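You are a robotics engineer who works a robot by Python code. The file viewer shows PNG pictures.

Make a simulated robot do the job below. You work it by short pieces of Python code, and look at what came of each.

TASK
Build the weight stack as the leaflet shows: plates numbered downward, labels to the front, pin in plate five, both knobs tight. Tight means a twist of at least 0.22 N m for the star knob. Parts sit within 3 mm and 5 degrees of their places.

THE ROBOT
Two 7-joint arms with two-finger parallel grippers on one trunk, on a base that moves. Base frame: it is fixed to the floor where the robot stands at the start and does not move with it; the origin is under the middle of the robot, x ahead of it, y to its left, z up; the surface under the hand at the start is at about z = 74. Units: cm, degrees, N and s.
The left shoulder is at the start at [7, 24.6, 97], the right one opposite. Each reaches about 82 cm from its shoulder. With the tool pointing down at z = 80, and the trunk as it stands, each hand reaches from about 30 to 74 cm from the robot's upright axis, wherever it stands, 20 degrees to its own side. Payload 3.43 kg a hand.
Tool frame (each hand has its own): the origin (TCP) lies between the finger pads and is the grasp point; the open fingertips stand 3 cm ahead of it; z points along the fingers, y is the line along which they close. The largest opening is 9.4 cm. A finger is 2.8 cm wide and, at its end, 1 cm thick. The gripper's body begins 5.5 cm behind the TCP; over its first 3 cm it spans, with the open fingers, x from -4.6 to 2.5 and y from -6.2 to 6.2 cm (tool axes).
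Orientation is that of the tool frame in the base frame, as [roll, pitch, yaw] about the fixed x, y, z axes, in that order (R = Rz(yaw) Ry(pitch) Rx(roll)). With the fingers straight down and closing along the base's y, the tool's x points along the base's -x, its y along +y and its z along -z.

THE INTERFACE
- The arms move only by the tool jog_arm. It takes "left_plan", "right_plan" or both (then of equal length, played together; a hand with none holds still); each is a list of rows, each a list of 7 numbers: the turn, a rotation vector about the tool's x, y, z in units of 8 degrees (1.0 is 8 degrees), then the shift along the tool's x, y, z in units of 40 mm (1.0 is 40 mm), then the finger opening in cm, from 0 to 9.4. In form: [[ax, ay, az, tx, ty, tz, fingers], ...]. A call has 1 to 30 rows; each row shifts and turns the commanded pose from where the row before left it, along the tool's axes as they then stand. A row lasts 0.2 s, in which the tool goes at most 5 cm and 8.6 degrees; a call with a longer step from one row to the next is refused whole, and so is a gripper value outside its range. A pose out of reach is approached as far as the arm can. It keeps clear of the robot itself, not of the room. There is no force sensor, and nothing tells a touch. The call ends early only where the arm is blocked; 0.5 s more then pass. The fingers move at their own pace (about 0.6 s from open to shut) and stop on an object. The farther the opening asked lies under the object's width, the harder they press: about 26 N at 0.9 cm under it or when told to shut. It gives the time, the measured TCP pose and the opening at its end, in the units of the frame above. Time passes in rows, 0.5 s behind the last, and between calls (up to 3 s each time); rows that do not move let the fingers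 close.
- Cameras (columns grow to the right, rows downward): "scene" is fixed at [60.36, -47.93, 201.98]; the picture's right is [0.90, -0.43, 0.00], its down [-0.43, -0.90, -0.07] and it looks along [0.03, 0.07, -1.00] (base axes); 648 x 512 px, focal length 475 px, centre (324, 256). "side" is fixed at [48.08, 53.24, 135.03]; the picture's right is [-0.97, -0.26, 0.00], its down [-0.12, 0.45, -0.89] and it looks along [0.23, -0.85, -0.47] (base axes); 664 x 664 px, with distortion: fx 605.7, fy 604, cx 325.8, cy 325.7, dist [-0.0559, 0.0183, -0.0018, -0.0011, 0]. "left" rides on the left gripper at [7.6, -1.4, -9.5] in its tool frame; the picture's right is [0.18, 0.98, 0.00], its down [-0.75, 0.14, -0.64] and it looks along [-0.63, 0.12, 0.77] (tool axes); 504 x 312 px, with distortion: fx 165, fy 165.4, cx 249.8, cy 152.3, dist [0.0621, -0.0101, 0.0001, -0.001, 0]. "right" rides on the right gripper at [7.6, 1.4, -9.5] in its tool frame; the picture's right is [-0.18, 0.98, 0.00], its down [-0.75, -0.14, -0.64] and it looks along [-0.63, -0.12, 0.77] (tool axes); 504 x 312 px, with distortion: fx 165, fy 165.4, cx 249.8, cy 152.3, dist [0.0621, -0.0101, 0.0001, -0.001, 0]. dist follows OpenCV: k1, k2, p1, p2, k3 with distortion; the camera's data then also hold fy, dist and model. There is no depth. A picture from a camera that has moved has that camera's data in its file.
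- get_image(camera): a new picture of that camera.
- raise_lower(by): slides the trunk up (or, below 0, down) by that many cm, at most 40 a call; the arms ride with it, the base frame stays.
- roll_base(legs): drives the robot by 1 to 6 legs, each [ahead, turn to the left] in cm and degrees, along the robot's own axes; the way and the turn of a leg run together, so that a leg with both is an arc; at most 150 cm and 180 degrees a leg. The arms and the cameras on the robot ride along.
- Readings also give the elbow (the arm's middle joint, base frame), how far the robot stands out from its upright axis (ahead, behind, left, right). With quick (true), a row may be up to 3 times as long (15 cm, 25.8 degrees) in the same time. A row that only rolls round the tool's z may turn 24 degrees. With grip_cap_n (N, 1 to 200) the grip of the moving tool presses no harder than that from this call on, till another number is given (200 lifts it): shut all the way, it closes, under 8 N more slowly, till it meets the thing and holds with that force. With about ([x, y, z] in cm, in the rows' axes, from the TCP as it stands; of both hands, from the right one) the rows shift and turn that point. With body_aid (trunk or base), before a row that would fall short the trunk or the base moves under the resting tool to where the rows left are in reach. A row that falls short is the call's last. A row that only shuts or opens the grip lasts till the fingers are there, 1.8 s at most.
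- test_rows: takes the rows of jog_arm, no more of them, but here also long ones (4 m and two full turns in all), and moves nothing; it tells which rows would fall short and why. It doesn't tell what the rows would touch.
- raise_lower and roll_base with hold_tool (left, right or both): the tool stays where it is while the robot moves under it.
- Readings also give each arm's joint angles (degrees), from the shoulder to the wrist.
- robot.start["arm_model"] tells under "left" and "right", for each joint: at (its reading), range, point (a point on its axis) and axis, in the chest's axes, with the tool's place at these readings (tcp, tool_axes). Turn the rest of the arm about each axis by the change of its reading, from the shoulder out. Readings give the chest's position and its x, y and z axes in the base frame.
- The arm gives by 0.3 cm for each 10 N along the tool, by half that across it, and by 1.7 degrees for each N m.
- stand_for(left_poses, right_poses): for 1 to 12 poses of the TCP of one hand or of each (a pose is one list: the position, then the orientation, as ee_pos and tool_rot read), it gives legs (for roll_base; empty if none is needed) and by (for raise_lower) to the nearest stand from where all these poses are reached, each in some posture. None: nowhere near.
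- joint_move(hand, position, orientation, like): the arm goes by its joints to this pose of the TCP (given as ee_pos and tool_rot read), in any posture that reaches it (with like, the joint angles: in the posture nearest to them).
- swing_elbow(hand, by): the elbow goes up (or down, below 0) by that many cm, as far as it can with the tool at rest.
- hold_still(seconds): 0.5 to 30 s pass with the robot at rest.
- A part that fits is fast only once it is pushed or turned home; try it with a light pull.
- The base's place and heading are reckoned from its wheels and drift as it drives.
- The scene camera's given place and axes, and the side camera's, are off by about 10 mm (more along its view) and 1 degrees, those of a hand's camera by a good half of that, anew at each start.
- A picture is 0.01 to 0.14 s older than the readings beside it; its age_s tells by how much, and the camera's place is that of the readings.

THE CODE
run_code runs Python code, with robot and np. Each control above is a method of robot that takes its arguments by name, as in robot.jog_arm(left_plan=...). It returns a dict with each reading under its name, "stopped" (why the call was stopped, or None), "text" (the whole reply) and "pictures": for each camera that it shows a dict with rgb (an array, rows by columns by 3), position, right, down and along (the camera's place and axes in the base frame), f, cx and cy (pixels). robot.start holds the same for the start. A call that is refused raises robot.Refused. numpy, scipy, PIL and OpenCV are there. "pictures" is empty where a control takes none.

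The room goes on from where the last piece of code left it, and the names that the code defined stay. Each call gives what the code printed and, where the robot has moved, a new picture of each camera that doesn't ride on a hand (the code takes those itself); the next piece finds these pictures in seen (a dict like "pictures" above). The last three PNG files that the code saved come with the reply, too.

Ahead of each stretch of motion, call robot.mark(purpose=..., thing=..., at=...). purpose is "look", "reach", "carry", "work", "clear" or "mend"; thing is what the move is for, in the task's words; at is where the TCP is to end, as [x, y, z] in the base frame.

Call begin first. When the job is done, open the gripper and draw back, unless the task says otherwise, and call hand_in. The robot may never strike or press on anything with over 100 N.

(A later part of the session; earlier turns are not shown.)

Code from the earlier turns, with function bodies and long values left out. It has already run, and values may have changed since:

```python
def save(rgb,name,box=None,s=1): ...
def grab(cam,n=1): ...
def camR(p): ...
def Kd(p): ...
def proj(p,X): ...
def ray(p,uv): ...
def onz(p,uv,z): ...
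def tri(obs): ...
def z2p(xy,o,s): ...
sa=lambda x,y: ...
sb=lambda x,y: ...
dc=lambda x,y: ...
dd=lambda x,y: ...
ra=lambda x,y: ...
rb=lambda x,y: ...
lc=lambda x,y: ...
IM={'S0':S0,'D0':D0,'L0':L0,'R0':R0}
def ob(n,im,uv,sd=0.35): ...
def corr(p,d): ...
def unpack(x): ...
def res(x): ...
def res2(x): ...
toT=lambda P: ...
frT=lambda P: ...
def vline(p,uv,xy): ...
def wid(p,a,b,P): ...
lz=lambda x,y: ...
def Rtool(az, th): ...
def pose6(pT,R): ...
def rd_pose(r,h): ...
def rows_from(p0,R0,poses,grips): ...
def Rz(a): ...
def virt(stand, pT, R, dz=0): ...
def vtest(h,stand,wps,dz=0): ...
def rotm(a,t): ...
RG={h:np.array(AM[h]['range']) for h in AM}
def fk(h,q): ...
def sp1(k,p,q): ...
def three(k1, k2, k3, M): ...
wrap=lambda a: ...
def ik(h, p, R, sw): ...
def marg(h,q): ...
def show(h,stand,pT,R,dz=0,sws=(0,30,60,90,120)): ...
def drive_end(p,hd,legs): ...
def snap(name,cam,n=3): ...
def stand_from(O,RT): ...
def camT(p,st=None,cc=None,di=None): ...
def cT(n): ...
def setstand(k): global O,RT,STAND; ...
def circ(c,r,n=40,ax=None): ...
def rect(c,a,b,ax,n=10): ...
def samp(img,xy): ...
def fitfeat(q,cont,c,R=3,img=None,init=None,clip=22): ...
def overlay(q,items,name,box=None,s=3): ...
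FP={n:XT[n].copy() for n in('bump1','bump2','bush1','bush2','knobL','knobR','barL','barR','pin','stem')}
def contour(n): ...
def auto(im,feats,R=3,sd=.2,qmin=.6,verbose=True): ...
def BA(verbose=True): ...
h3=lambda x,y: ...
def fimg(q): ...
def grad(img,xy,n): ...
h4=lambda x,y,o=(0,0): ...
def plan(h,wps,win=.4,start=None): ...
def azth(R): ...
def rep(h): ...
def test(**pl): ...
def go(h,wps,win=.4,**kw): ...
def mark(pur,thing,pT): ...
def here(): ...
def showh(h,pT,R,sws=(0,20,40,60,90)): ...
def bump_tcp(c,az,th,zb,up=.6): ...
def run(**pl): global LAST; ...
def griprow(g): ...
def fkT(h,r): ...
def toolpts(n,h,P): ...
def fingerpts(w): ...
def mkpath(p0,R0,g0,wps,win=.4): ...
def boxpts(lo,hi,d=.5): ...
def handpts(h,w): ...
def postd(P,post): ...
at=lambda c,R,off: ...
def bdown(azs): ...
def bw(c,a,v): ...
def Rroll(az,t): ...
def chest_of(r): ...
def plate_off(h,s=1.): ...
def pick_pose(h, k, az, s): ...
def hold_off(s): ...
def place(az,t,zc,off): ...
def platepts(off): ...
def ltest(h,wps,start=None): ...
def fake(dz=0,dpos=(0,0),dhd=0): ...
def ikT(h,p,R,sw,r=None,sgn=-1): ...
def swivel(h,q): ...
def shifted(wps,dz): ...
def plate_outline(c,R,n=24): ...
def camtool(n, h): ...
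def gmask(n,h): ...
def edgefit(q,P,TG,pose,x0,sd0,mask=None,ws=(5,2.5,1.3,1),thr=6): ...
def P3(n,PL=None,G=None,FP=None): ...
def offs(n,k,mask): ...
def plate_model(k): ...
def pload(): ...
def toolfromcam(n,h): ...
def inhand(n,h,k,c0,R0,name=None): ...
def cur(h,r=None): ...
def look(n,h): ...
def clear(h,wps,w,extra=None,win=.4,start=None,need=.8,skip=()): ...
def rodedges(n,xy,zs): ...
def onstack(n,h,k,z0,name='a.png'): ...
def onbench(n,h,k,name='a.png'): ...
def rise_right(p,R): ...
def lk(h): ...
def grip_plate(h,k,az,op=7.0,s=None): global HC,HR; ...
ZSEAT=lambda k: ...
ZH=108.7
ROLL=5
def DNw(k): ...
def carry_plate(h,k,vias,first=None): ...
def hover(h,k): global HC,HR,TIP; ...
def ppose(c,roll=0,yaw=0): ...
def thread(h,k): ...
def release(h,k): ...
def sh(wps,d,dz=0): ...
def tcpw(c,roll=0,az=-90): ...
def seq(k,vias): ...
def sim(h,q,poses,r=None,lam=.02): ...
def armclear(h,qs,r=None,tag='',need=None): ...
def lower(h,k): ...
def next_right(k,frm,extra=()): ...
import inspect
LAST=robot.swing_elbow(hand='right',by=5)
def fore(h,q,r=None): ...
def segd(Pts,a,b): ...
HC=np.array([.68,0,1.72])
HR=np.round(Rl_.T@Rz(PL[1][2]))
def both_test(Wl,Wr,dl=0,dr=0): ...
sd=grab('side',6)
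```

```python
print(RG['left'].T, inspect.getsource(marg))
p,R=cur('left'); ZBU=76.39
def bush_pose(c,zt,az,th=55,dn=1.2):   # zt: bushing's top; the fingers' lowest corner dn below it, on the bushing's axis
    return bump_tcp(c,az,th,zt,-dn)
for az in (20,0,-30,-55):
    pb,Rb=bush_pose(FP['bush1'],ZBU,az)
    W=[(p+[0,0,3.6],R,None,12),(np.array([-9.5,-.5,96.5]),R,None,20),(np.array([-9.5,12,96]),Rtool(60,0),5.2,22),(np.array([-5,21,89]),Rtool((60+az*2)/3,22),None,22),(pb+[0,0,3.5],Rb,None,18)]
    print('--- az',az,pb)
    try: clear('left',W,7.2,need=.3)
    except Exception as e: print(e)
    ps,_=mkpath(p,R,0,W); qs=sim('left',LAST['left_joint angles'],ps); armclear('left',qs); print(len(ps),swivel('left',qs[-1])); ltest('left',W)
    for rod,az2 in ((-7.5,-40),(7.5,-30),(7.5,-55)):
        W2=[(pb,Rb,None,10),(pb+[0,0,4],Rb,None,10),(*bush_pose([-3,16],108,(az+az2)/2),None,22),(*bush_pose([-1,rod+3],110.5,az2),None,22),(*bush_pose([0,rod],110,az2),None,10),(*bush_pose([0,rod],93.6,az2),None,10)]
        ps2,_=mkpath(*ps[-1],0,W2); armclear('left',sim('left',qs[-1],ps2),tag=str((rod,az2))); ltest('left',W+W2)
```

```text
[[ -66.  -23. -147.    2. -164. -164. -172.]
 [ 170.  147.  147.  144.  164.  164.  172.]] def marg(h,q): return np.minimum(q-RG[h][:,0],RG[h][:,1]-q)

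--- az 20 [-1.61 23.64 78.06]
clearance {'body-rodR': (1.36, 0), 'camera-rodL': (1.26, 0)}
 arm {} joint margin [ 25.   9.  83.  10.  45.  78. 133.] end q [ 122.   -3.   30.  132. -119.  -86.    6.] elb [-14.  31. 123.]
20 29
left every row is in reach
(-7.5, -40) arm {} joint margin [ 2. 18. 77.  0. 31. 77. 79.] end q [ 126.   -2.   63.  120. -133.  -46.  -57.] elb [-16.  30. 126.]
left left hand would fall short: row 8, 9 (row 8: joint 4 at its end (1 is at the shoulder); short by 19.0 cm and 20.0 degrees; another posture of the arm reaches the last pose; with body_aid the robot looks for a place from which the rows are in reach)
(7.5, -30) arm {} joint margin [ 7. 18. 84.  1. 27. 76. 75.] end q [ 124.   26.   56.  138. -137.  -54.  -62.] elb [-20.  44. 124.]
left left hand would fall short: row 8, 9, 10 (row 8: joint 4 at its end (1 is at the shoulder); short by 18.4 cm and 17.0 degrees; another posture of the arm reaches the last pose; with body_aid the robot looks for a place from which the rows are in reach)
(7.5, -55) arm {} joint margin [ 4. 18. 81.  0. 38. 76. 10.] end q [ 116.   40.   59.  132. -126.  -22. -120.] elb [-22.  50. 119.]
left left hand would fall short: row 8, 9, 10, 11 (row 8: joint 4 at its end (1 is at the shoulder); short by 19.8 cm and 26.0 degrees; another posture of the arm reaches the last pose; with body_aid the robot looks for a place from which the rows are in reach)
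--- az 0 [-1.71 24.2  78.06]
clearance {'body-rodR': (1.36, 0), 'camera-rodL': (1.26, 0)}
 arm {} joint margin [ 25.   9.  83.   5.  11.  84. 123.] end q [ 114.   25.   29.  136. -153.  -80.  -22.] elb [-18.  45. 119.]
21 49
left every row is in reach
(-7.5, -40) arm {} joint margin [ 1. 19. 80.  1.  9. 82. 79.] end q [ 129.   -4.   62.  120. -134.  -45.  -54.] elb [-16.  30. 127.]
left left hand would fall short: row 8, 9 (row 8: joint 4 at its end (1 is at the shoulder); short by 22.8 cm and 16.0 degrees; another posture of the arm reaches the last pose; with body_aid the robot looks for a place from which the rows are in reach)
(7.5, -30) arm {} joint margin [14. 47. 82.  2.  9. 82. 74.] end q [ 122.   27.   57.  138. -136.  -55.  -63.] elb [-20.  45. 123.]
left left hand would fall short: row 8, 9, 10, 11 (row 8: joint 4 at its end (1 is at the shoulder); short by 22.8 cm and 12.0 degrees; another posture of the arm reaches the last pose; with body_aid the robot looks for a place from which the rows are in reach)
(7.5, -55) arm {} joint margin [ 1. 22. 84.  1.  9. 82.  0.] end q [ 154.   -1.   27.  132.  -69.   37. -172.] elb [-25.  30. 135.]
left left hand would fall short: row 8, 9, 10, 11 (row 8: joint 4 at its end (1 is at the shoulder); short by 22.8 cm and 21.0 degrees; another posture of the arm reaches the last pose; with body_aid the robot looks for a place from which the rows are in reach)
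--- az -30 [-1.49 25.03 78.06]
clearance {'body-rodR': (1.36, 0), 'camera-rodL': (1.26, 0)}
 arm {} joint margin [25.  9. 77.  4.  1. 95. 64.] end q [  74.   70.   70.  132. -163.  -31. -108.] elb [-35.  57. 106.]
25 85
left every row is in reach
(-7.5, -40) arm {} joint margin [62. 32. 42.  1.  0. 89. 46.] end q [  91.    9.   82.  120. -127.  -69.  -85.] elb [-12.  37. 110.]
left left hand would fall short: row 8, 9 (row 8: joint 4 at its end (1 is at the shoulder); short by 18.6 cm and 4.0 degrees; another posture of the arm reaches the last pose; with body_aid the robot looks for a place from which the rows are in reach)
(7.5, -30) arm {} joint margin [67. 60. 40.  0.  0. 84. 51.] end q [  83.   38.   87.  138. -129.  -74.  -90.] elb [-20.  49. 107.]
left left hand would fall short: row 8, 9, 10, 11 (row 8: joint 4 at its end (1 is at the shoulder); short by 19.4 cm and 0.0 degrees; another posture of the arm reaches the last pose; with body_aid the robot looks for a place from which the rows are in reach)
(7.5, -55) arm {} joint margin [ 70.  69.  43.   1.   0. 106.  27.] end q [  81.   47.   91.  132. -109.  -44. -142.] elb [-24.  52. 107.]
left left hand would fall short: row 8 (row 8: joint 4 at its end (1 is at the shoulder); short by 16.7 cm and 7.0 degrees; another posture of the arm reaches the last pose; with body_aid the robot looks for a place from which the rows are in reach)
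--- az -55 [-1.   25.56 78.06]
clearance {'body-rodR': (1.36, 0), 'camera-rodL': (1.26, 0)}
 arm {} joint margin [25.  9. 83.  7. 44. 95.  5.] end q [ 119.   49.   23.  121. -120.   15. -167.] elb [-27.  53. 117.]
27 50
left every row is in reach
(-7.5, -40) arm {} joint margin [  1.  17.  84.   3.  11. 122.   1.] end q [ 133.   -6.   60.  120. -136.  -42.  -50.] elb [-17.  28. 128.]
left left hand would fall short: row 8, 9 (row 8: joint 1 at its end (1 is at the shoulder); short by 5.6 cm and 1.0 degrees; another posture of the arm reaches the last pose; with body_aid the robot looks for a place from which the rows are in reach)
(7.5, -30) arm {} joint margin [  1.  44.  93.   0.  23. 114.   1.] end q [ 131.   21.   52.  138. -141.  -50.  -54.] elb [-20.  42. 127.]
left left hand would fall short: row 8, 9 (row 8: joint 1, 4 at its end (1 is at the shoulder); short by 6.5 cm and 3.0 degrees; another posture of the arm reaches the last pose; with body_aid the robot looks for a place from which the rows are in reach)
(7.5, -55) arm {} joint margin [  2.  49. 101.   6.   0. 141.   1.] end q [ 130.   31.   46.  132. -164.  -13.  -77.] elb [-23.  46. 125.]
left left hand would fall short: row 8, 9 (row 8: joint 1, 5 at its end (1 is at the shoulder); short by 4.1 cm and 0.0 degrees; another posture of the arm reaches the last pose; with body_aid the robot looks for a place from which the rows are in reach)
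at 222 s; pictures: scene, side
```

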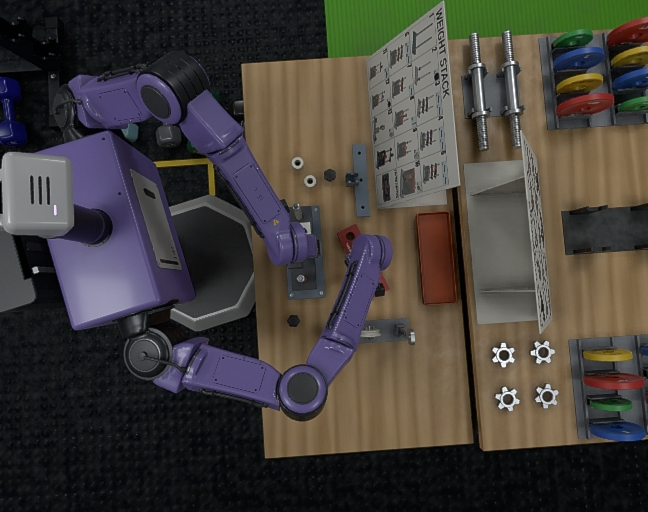

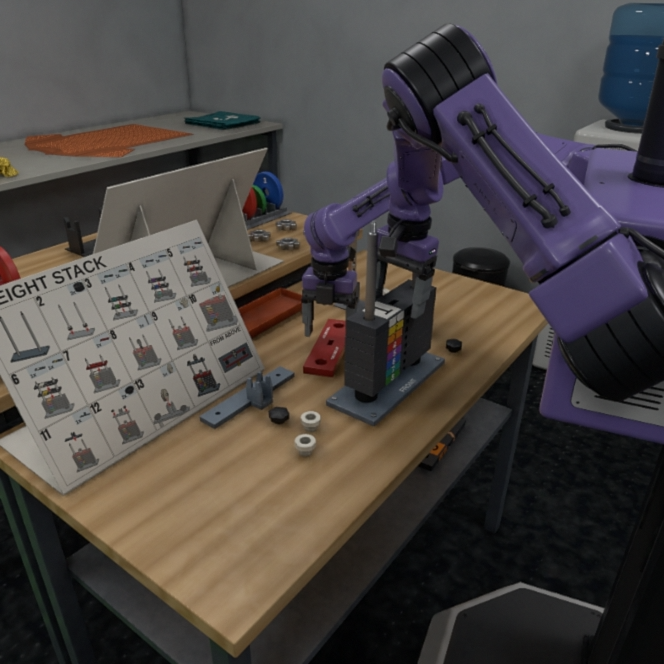

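```python
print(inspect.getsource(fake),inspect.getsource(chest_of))
p,R=cur('left')
def rz(dz):
    r=dict(LAST); r['chest position']=list(np.array(LAST['chest position'])+[0,0,dz]); return r
for az,th in ((20,50),(10,50)):
    pb,Rb=bush_pose(FP['bush1'],ZBU,az,th)
    W=[(p+[0,0,3.6],R,None,12),(np.array([-9.5,-.5,96.5]),R,None,20),(np.array([-9.5,12,96]),Rtool(65,0),5.2,22),(np.array([-5,21,89]),Rtool((65+az*2)/3,22),None,22),(pb+[0,0,3.5],Rb,None,18)]
    print('--- az',az,pb)
    ps,_=mkpath(p,R,0,W); qs=sim('left',LAST['left_joint angles'],ps); armclear('left',qs); print(len(ps),swivel('left',qs[-1])); ltest('left',W)
    for rod,az2 in ((-7.5,-15),(7.5,0),(7.5,15)):
        W2=[(pb,Rb,None,10),(pb+[0,0,4],Rb,None,10),(*bush_pose([1,18],92,20,th),None,22),(*bush_pose([1,15],109,15,th),None,22),(*bush_pose([0,rod+3],110.5,az2,th),None,22),(*bush_pose([0,rod],110,az2,th),None,10),(*bush_pose([0,rod],93.6,az2,th),None,10)]
        try: clear('left',W2,3.2,need=.3,start=ps[-1])
        except Exception as e: print(e)
        ps2,_=mkpath(*ps[-1],0,W2); armclear('left',sim('left',qs[-1],ps2),tag=str((rod,az2))); ltest('left',W+W2)
```

```text
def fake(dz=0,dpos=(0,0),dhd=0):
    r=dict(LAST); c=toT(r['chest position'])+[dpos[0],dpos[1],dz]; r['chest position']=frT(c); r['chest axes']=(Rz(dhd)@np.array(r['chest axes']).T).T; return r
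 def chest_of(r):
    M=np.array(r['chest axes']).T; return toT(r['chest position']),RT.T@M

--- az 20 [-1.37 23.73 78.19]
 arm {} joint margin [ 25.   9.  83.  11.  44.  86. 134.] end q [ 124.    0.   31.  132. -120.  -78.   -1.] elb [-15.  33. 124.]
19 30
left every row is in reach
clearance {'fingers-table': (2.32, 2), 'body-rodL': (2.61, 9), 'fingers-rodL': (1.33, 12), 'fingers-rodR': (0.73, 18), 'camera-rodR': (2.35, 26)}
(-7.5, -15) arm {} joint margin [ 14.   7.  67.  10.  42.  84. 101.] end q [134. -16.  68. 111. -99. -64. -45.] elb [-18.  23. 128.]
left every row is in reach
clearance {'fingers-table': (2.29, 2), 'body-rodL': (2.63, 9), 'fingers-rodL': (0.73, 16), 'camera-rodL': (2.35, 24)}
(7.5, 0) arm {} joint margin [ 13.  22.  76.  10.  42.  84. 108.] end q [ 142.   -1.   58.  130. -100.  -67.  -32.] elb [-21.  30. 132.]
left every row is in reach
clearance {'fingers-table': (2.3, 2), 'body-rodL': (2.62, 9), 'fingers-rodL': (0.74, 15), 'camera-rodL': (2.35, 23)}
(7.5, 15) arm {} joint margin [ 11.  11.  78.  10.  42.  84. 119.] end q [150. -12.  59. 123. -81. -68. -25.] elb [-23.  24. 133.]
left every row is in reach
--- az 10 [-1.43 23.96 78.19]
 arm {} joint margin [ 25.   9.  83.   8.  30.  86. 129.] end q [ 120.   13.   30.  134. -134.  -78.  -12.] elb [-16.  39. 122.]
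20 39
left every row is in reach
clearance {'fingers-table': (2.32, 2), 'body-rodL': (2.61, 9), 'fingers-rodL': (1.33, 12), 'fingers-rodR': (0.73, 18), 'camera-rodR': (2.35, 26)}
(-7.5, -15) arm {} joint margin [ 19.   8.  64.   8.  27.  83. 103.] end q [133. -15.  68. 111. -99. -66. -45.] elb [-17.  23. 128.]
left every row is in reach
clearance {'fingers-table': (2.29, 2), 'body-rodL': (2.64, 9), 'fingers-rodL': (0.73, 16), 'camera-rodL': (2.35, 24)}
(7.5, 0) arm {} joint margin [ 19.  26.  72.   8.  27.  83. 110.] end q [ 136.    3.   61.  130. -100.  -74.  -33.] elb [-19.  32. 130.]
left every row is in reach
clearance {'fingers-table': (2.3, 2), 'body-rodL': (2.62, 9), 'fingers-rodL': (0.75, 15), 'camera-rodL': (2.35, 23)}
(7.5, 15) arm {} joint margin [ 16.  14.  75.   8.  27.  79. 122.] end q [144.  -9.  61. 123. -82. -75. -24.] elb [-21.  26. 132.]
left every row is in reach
at 222 s; pictures: scene, side
```

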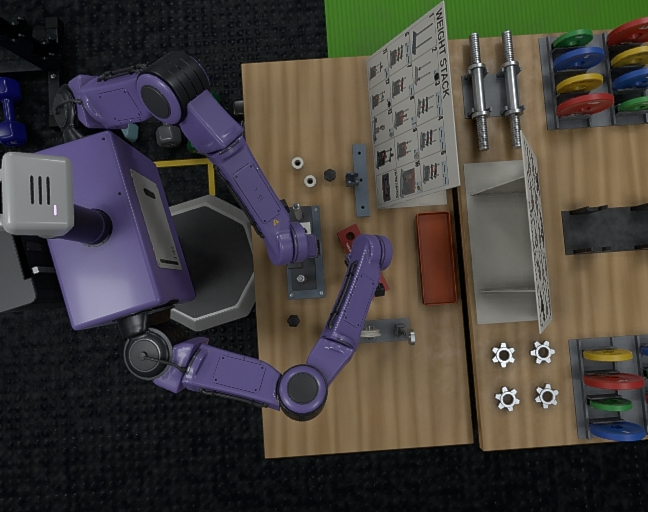

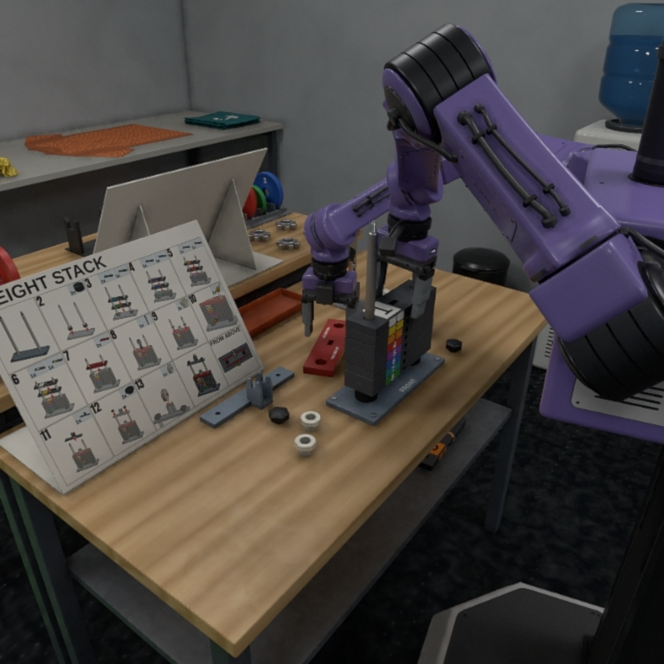

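```python
qs_=camT(sd); print(qs_['position'])
def los(h,q,pt,cam=qs_):
    w,e,s=fore(h,q); L=np.linspace(cam['position'],pt,200); return segd(L,w,e).round(1),segd(L,e,s).round(1),np.linalg.norm(L-e,axis=1).min().round(1)
p,R=cur('left')
for az,th in ((25,47),(20,47),(10,47)):
    pb,Rb=bush_pose(FP['bush1'],ZBU,az,th)
    W=[(p+[0,0,3.6],R,None,12),(np.array([-9.5,-.5,96.5]),R,None,20),(np.array([-9.5,12,96]),Rtool(65,0),None,22),(np.array([-5,21,89]),Rtool((65+az*2)/3,22),5,22),(pb+[0,0,3.5],Rb,None,18)]
    ps,_=mkpath(p,R,0,W); qs=sim('left',LAST['left_joint angles'],ps); armclear('left',qs); print(az,[los('left',qs[-1],np.array(x)) for x in([0,0,92.],[0,0,100.],[24,-22,90.])])
    W2=[(*bush_pose([0,7.5],110,0,th),None,10),(*bush_pose([0,7.5],93.6,0,th),None,10)]; clear('left',W2[1:],3.2,start=W2[0][:2],need=0)
```

```text
[-46.28  80.52 135.03]
 arm {} joint margin [ 25.   9.  83.  12.  51.  91. 136.] end q [ 126.   -2.   32.  130. -113.  -73.   -3.] elb [-15.  32. 125.]
25 [(np.float64(1.2), np.float64(10.6), np.float64(15.6)), (np.float64(0.2), np.float64(7.3), np.float64(11.5)), (np.float64(4.6), np.float64(9.3), np.float64(10.6))]
clearance {'fingers-rodL': (0.8, 10), 'body-rodL': (2.76, 10), 'camera-rodL': (1.87, 10)}
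 arm {} joint margin [ 25.   9.  83.  11.  44.  90. 134.] end q [ 124.    3.   32.  131. -120.  -74.   -7.] elb [-15.  34. 125.]
20 [(np.float64(0.5), np.float64(9.4), np.float64(14.3)), (np.float64(1.0), np.float64(6.0), np.float64(10.4)), (np.float64(3.4), np.float64(7.7), np.float64(9.0))]
clearance {'fingers-rodL': (0.8, 10), 'body-rodL': (2.76, 10), 'camera-rodL': (1.87, 10)}
 arm {} joint margin [ 25.   9.  83.   9.  31.  90. 130.] end q [ 121.   15.   31.  134. -133.  -74.  -17.] elb [-16.  40. 123.]
10 [(np.float64(1.4), np.float64(6.4), np.float64(11.3)), (np.float64(3.2), np.float64(3.0), np.float64(8.3)), (np.float64(0.6), np.float64(4.0), np.float64(5.7))]
clearance {'fingers-rodL': (0.8, 10), 'body-rodL': (2.76, 10), 'camera-rodL': (1.87, 10)}
at 222 s; pictures: none, as the robot has not moved
```

```python
p,R=cur('left')
for pw,az,th in (([-2,22,94],45,10),([-1,22,95],45,0),([0,23,96],50,0),([0,22,92],40,5)):
    W=[(p+[0,0,3.6],R,None,12),(np.array([-9.5,-.5,96.5]),R,None,20),(np.array([-9.5,12,96]),Rtool(70,0),None,22),(np.array(pw,float),Rtool(az,th),5,20)]
    clear('left',W,7.2,need=0); ps,_=mkpath(p,R,0,W); qs=sim('left',LAST['left_joint angles'],ps); armclear('left',qs); print(pw,[[float(y) for y in los('left',qs[-1],np.array(x))] for x in([0,0,92.],[0,0,100.],[24,-22,90.])])
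```

```text
clearance {'body-rodR': (1.36, 0), 'camera-rodL': (1.26, 0)}
 arm {} joint margin [ 25.   9.  83.  21. 115.  90. 120.] end q [135.  26.  51. 120. -49. -74. -52.] elb [-22.  43. 128.]
[-2, 22, 94] [[12.1, 9.1, 12.3], [7.9, 6.2, 9.2], [4.2, 7.6, 8.4]]
clearance {'body-rodR': (1.36, 0), 'camera-rodL': (1.26, 0)}
 arm {} joint margin [ 25.   9.  83.  22. 125.  85. 112.] end q [130.  30.  55. 113. -39. -79. -60.] elb [-22.  45. 126.]
[-1, 22, 95] [[10.0, 7.0, 10.0], [7.2, 4.0, 7.2], [5.8, 5.0, 5.8]]
clearance {'body-rodR': (1.36, 0), 'camera-rodL': (1.26, 0)}
 arm {} joint margin [ 25.   9.  83.  22. 127.  83. 115.] end q [131.  30.  54. 111. -37. -81. -57.] elb [-22.  45. 126.]
[0, 23, 96] [[10.2, 7.2, 10.2], [7.3, 4.3, 7.3], [6.0, 5.4, 6.0]]
clearance {'body-rodR': (1.36, 0), 'camera-rodL': (1.26, 0)}
 arm {} joint margin [ 25.   9.  83.  22. 116.  90. 111.] end q [128.  27.  52. 113. -48. -74. -61.] elb [-21.  44. 125.]
[0, 22, 92] [[10.5, 6.9, 10.5], [7.6, 3.8, 7.6], [4.4, 4.9, 5.9]]
at 222 s; pictures: none, as the robot has not moved
```

```python
p,R=cur('left')
W=[(p+[0,0,3.6],R,None,12),(np.array([-9.5,-.5,96.5]),R,None,20),(np.array([-9.5,12,96]),Rtool(70,0),None,22),(np.array([-2.5,22.5,93.5]),Rtool(45,10),5,20)]
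clear('left',W,7.2,need=.8); mark('clear','plate 1',W[-1][0]); go('left',W)
grip_plate('right','red',-90,7.2)
OFF=np.array([0.0,0.03,-.2]); p,R=cur('right')
vias=[[15,-3,100,10],[12,-2,108.8,2],[4,0,109.3]]
W=[(p+[0,0,4],R,None,10)]+[(*ppose(v[:3],0,v[3] if len(v)>3 else 0),None,22) for v in vias]+[(*ppose([0,0,ZH]),None,10)]
clear('right',W,5.8,pload(),need=1.); ps,_=mkpath(p,R,0,W+DNw('red')); qs=sim('right',LAST['right_joint angles'],ps); armclear('right',qs); print(swivel('right',qs[-1]),ZSEAT('red'),ZSEAT(1)); ltest('right',W+DNw('red'))
```

```text
clearance {'body-rodR': (1.36, 0), 'camera-rodL': (1.26, 0)}
rows 13 t 225.9 chest z 110.25
left T [-2.44 22.41 93.44] z-axis [ 0.12  0.12 -0.98] y-axis [ 0.7  -0.71  0.  ] w 5.02 q [135.7, 25.8, 49.0, 120.9, -50.3, -71.8, -52.3] elb [-23.  44. 128.]
plate red off by [-0.09  0.15 -0.07 -0.03] (157, 0.16)
rows 6 t 227.4 chest z 110.25
right T [15.43 -2.68 77.29] z-axis [-0.  0. -1.] y-axis [-0.92 -0.4   0.  ] w 7.2 q [95.0, 36.6, 60.4, 88.9, -63.8, -75.0, -28.6] elb [ -0. -28. 111.]
err [ 0.02 -0.01 -0.04]
rows 1 t 228.5 chest z 110.25
right T [15.44 -2.69 77.27] z-axis [-0.  0. -1.] y-axis [-0.92 -0.4   0.  ] w 5.79 q [95.0, 36.6, 60.4, 88.8, -63.9, -75.0, -28.7] elb [ -0. -28. 111.]
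in hand: change [ 0.01 -0.01 -0.04 -0.14 -0.   -0.21] fit (93, 0.29) top centre in tool [0.69 0.03 1.67]
yaw in hand [-0.14 -0.   -0.21]
clearance {'fingers-table': (0.39, 0), 'load-table': (0.12, 0), 'load-rodL': (1.2, 14), 'load-rodR': (1.2, 14)}
 arm {} joint margin [ 25.  59.  83.  17. 101.  53. 143.] end q [129.  39.  57. 127. -51. -81.  24.] elb [ -5. -31. 124.]
61 91.19999999999999 89.6
right every row is in reach
at 229 s; pictures: scene, side, a.png, b.png
```

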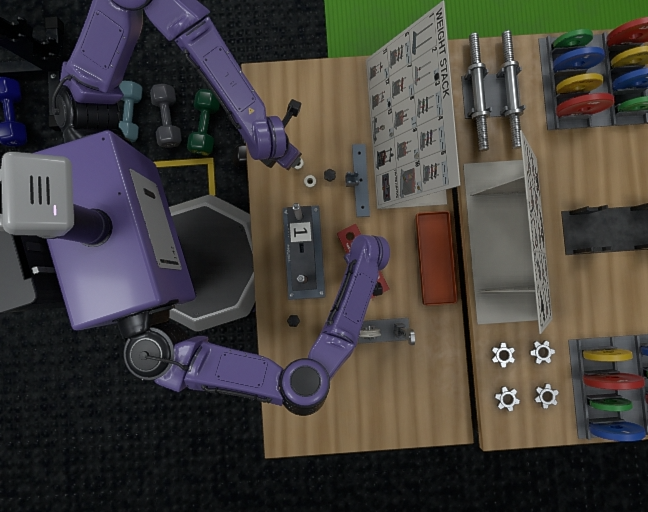

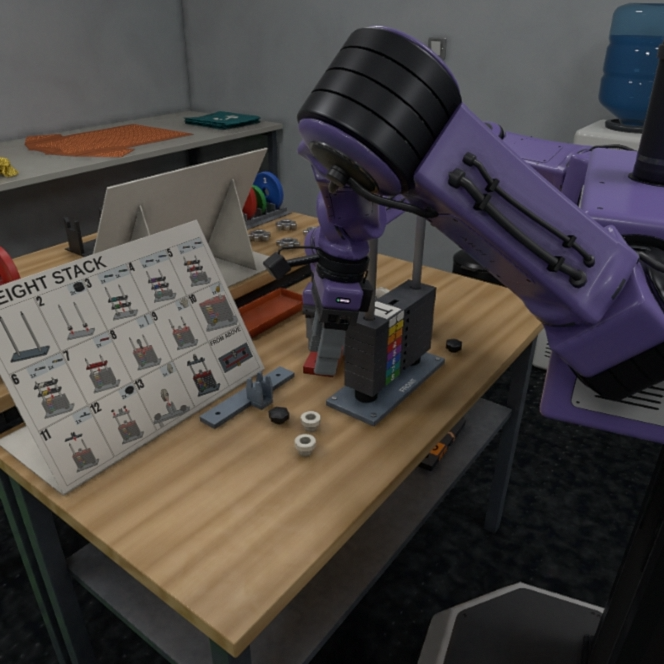

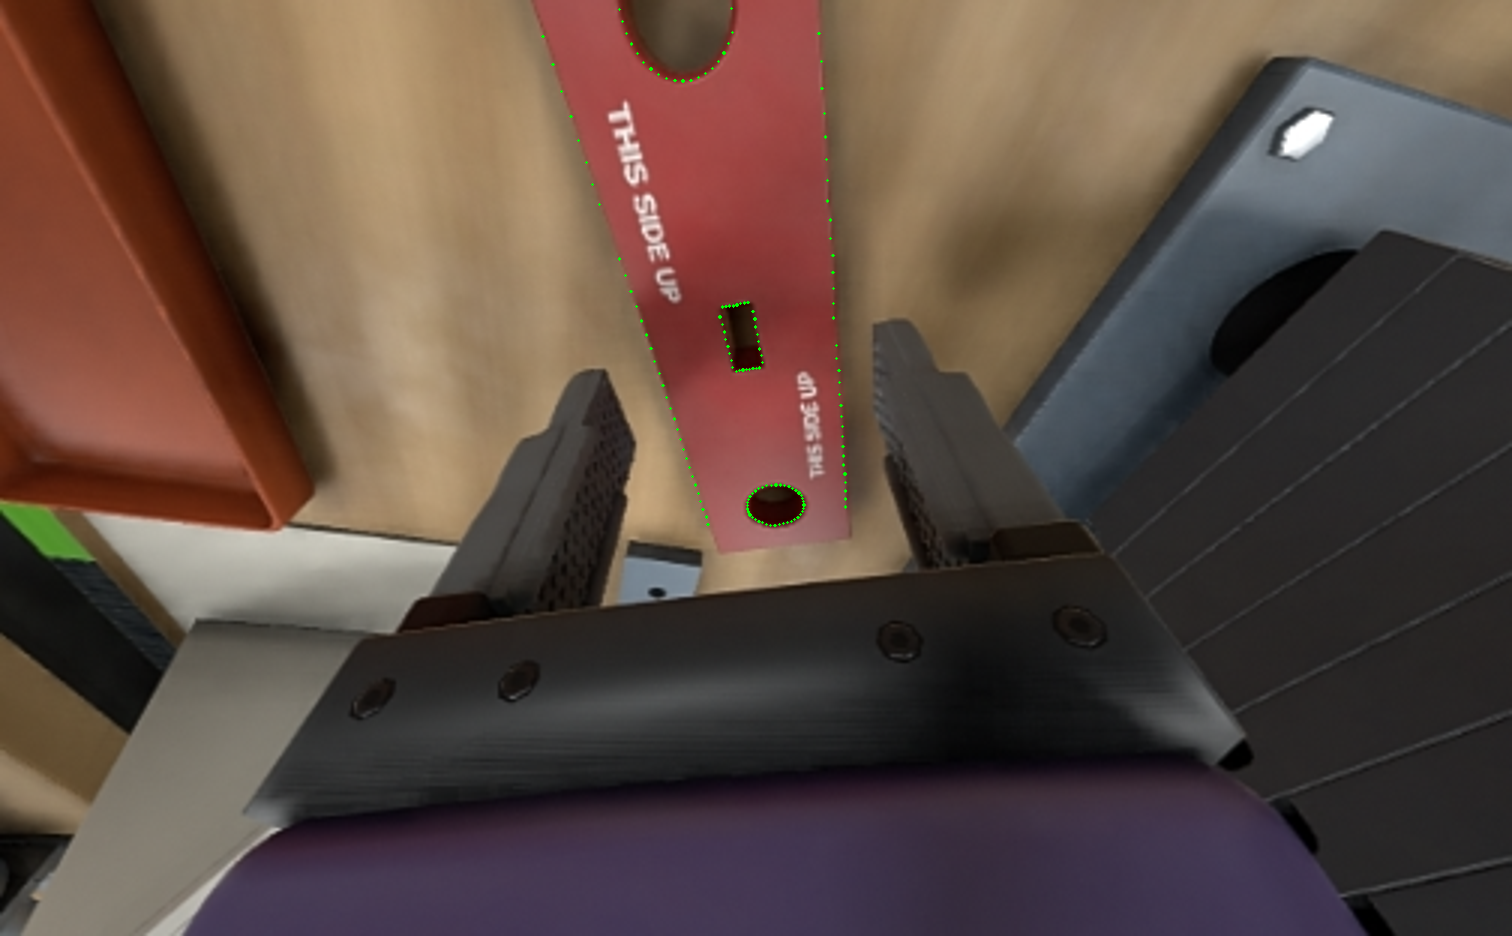

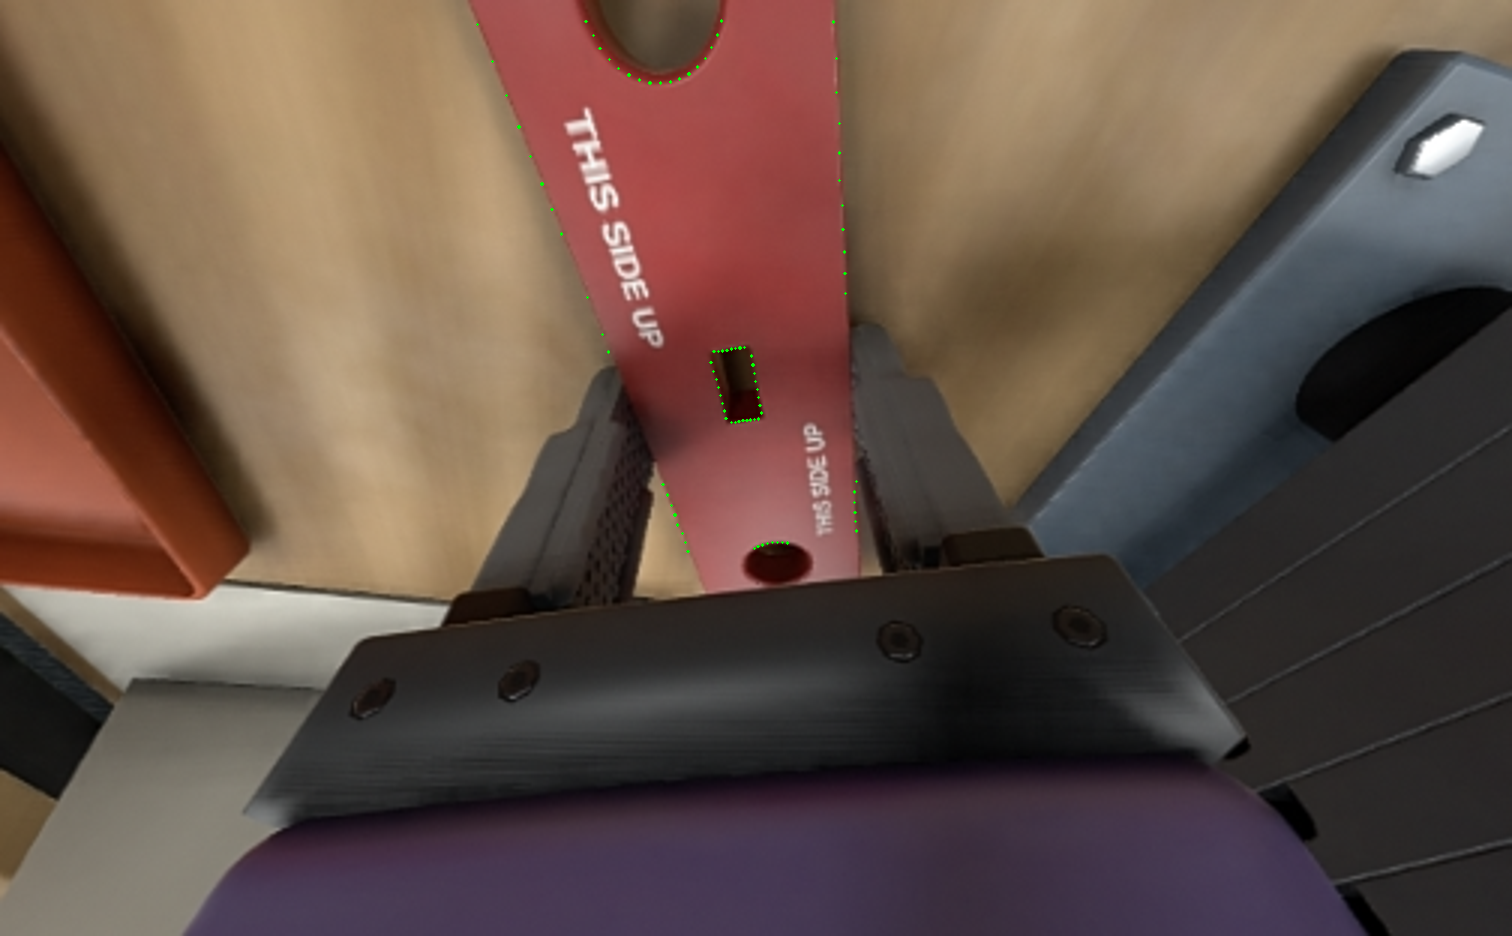

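```python
carry_plate('right','red',vias)
```

```text
clearance {'fingers-table': (0.39, 0), 'load-table': (0.12, 0), 'load-rodL': (1.2, 14), 'load-rodR': (1.2, 14)}
right every row is in reach
rows 15 t 232.0 chest z 110.3
right T [ -0.01   0.63 111.27] z-axis [ 0.01  0.   -1.  ] y-axis [-1.    0.01 -0.01] w 5.79 q [146.2, 38.4, 63.8, 112.4, -13.7, -105.2, 20.0] elb [-10. -31. 130.]
in hand: change [-0.01  0.   -0.03  0.09 -0.    0.  ] fit (91, 0.15) top centre in tool [0.69 0.04 1.7 ]
holes [array([  0.08,   7.57, 108.77]), array([ -0.01,  -7.43, 108.64])] tip off [0.04 0.04 0.  ] dr 0.3 q 0.62
at 232 s; pictures: scene, side, a.png
```

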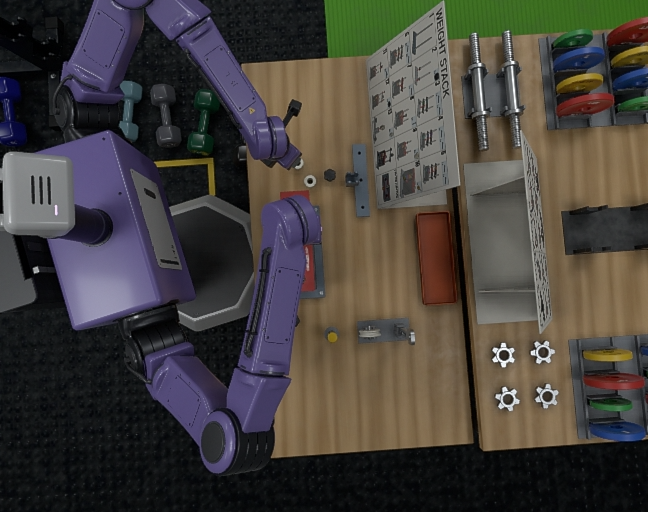

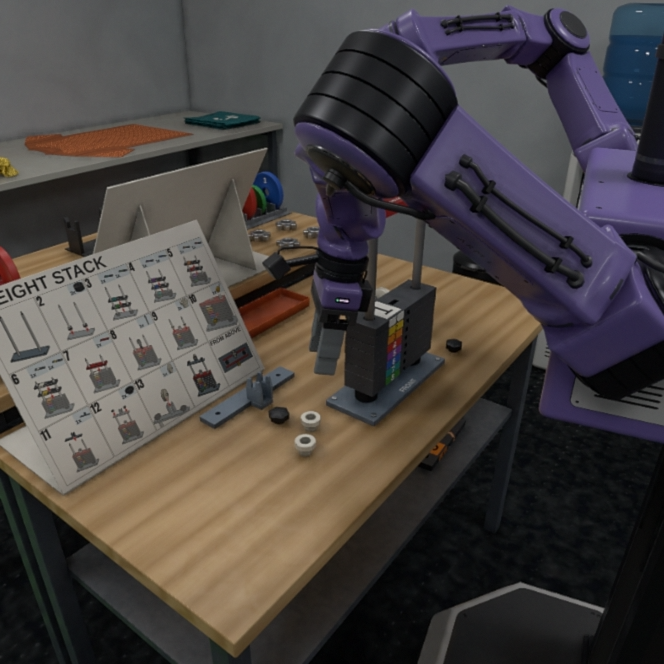

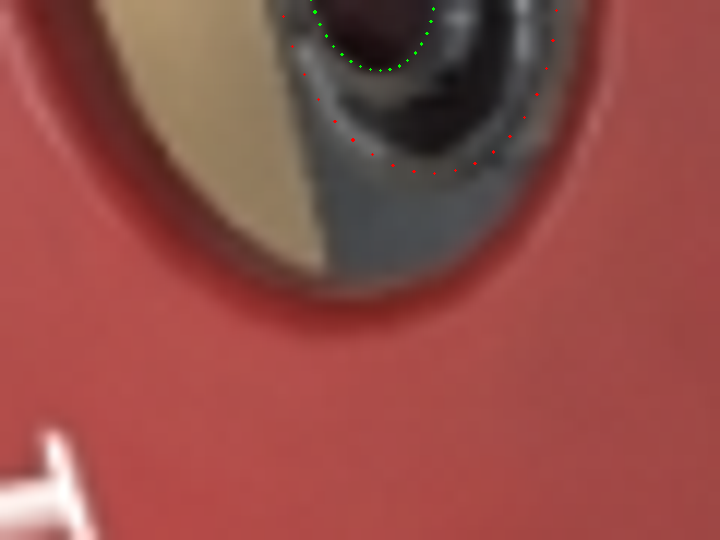

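```python
OFF=np.array([0.03,0.03,-.2]); W=DNw('red'); W[0]=(*W[0][:3],7); W[-1]=(*ppose([0,0,ZSEAT('red')+.65],ROLL),None,4)
clear('right',W,5.8,need=.4); ps,_=mkpath(*cur('right'),0,W); armclear('right',sim('right',LAST['right_joint angles'],ps),need=.7)
go('right',W); n=lk('right'); HC,HR=inhand(n,'right','red',HC,HR,'a.png'); p,R=toolfromcam(n,'right')
print('holes',[(p+R@(HC+HR@[0,s*7.5,-.8])).round(2) for s in(1,-1)])
sd=grab('side',6); q=camT(sd); overlay(q,[proj(q,np.array([[s*2.9,t*10,z] for s in(1,-1) for t in(1,-1) for z in (90.55,92.15)]))],'b.png',(335,255,445,345),12)
```

```text
clearance {'body-rodL': (1.36, 10), 'camera-rodR': (0.63, 12)}
 arm {} joint margin [ 24.  61.  83.  17. 114.  59. 148.] end q [130.  39.  56. 127. -50. -81.  24.] elb [ -5. -31. 125.]
rows 13 t 235.5 chest z 110.2
right T [-0.31  0.61 94.34] z-axis [ 0.08 -0.01 -1.  ] y-axis [-1.    0.01 -0.08] w 5.79 q [130.8, 38.7, 56.4, 127.3, -49.4, -81.1, 24.1] elb [ -5. -30. 125.]
in hand: change [-0.01 -0.11  0.08  0.73  0.01  0.05] fit (80, 0.12) top centre in tool [0.8  0.05 1.62]
holes [array([-0.08,  7.39, 91.96]), array([-0.13, -7.6 , 91.83])]
at 235 s; pictures: scene, side, a.png, b.png
```

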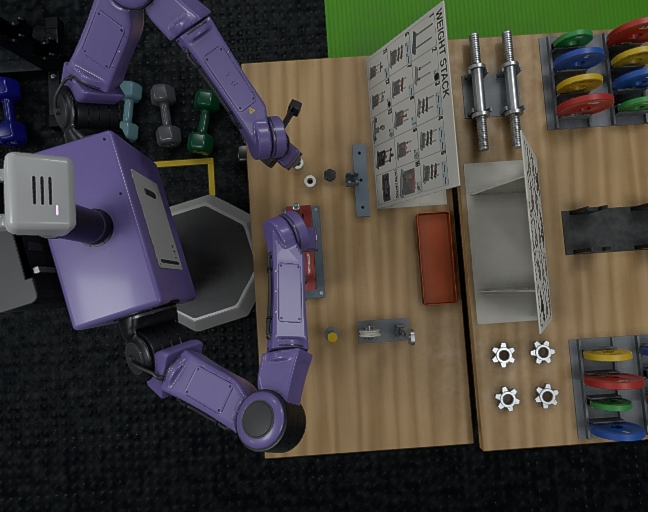

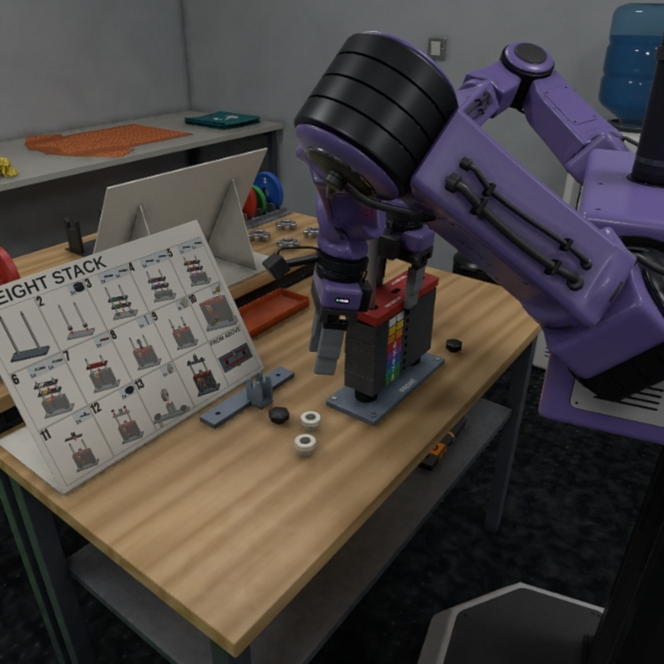

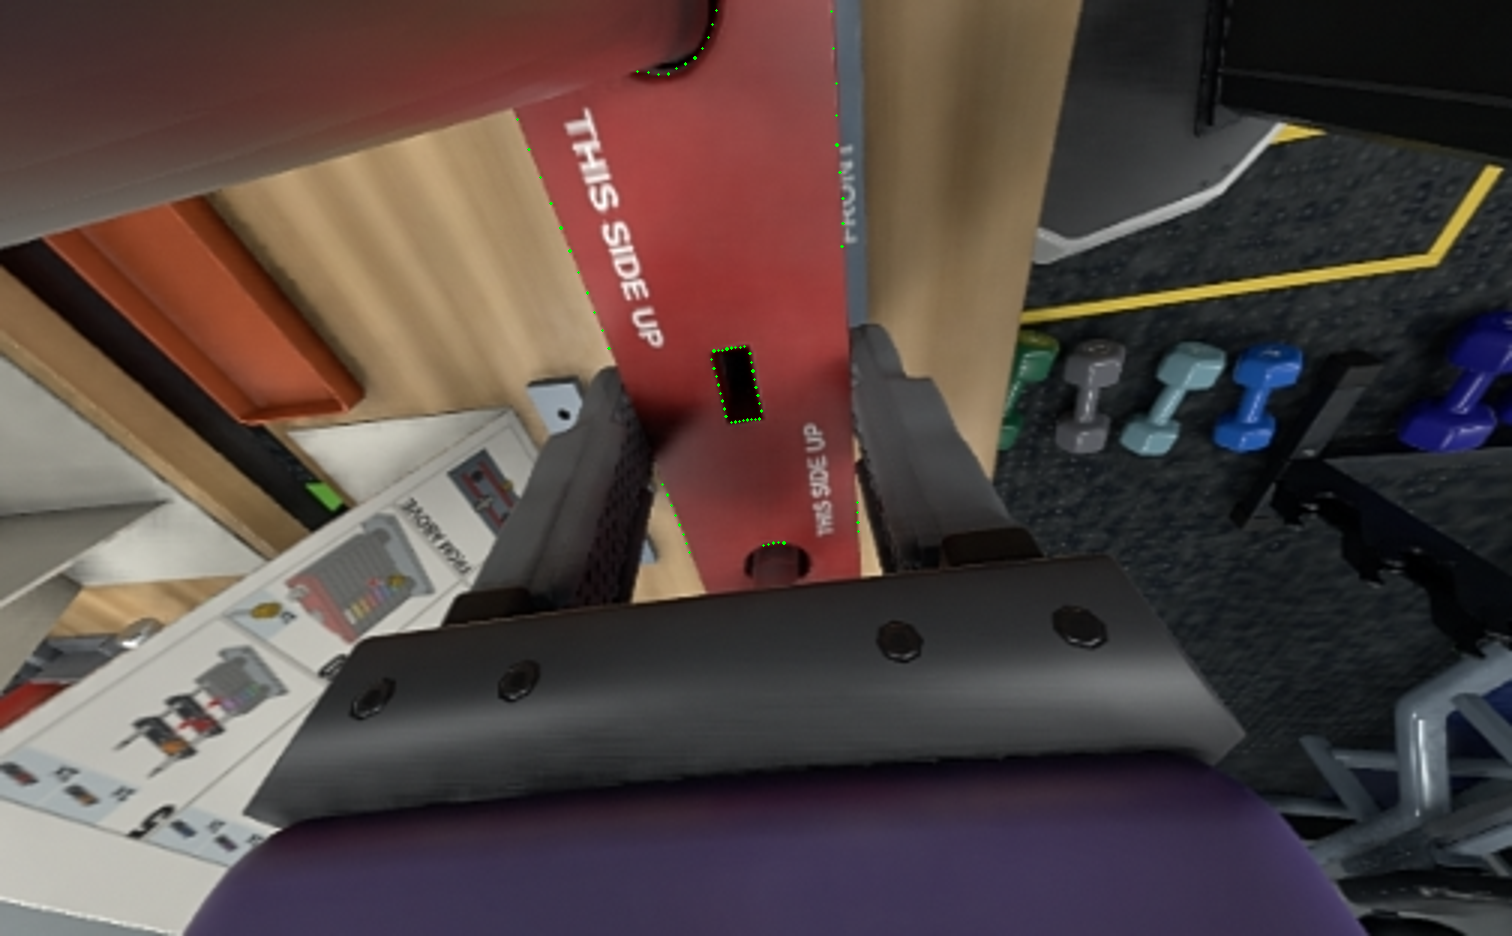

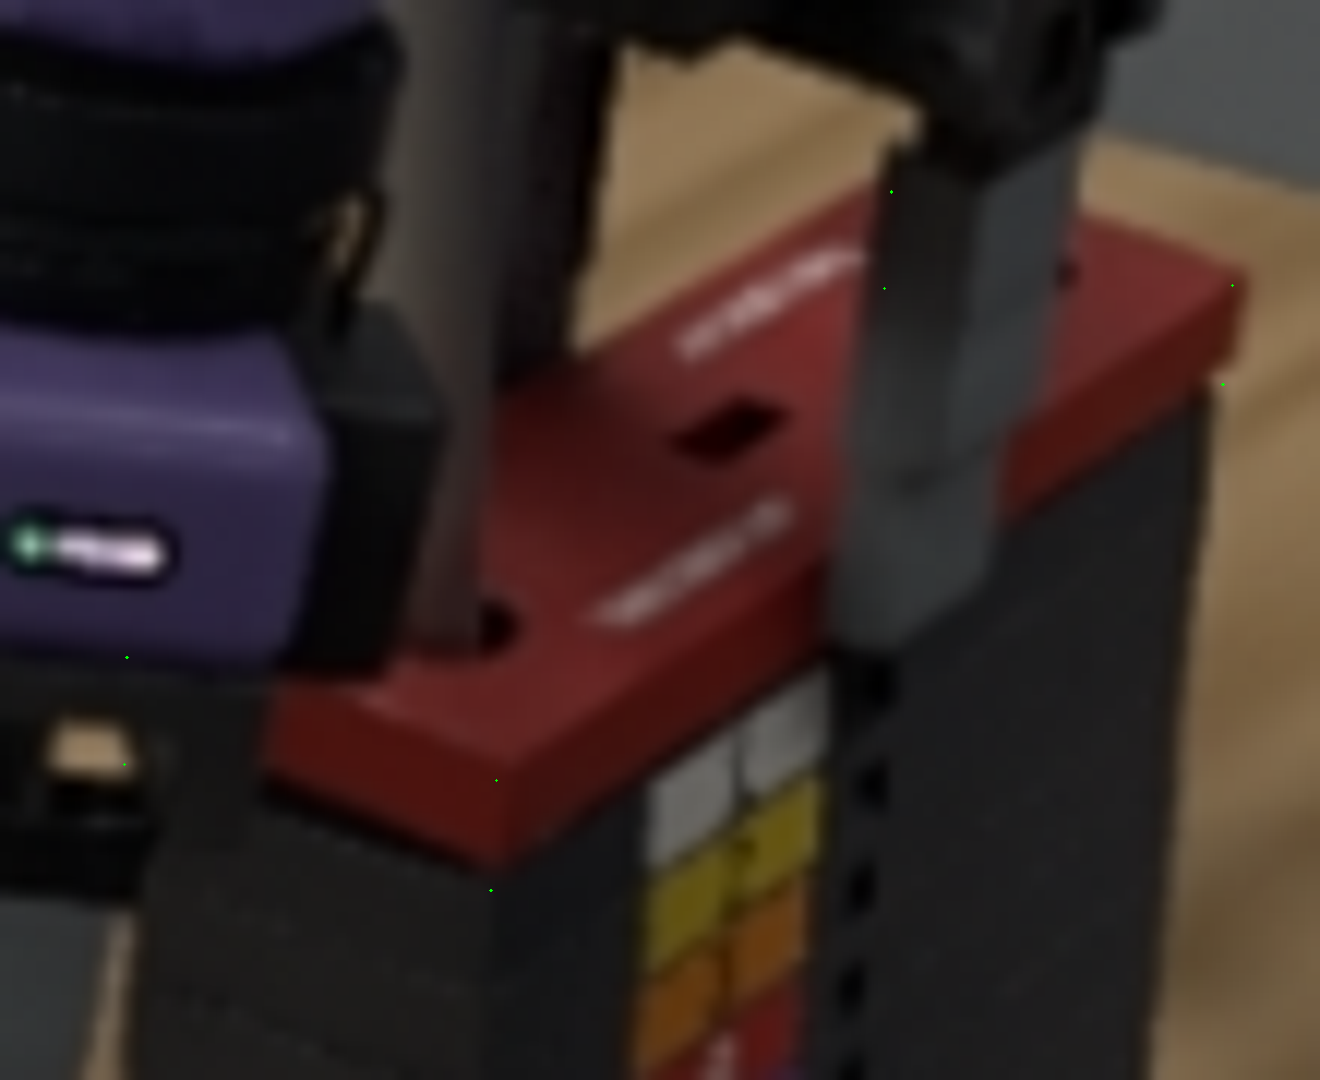

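```python
HC=np.array([.69,.04,1.70]); HR=np.round(HR); p,R=cur('right')
go('right',[(p+[.08,0,-.35],R,None,2)],win=.2); release('right','red')
sd=grab('side',6); q=camT(sd); overlay(q,[proj(q,np.array([[s*2.9,t*10,z] for s in(1,-1) for t in(1,-1) for z in (90.55,92.15)]))],'a.png',(335,255,445,345),12)
```

```text
rows 2 t 236.1 chest z 110.2
right T [-0.18  0.6  94.11] z-axis [ 0.08 -0.01 -1.  ] y-axis [-1.    0.   -0.08] w 5.79 q [130.4, 38.6, 56.2, 127.2, -50.0, -80.7, 23.9] elb [ -5. -30. 124.]
rows 1 t 236.9 chest z 110.22
right T [-0.22  0.56 94.07] z-axis [ 0.08 -0.01 -1.  ] y-axis [-1.    0.   -0.08] w 7.2 q [130.4, 38.7, 56.0, 127.2, -50.1, -80.6, 23.8] elb [ -5. -30. 124.]
plate red top centre [ 0.04 -0.11 92.06] turn [ 0.01 -0.   -0.47] (111, 0.15)
at 237 s; pictures: scene, side, b.png, a.png
```

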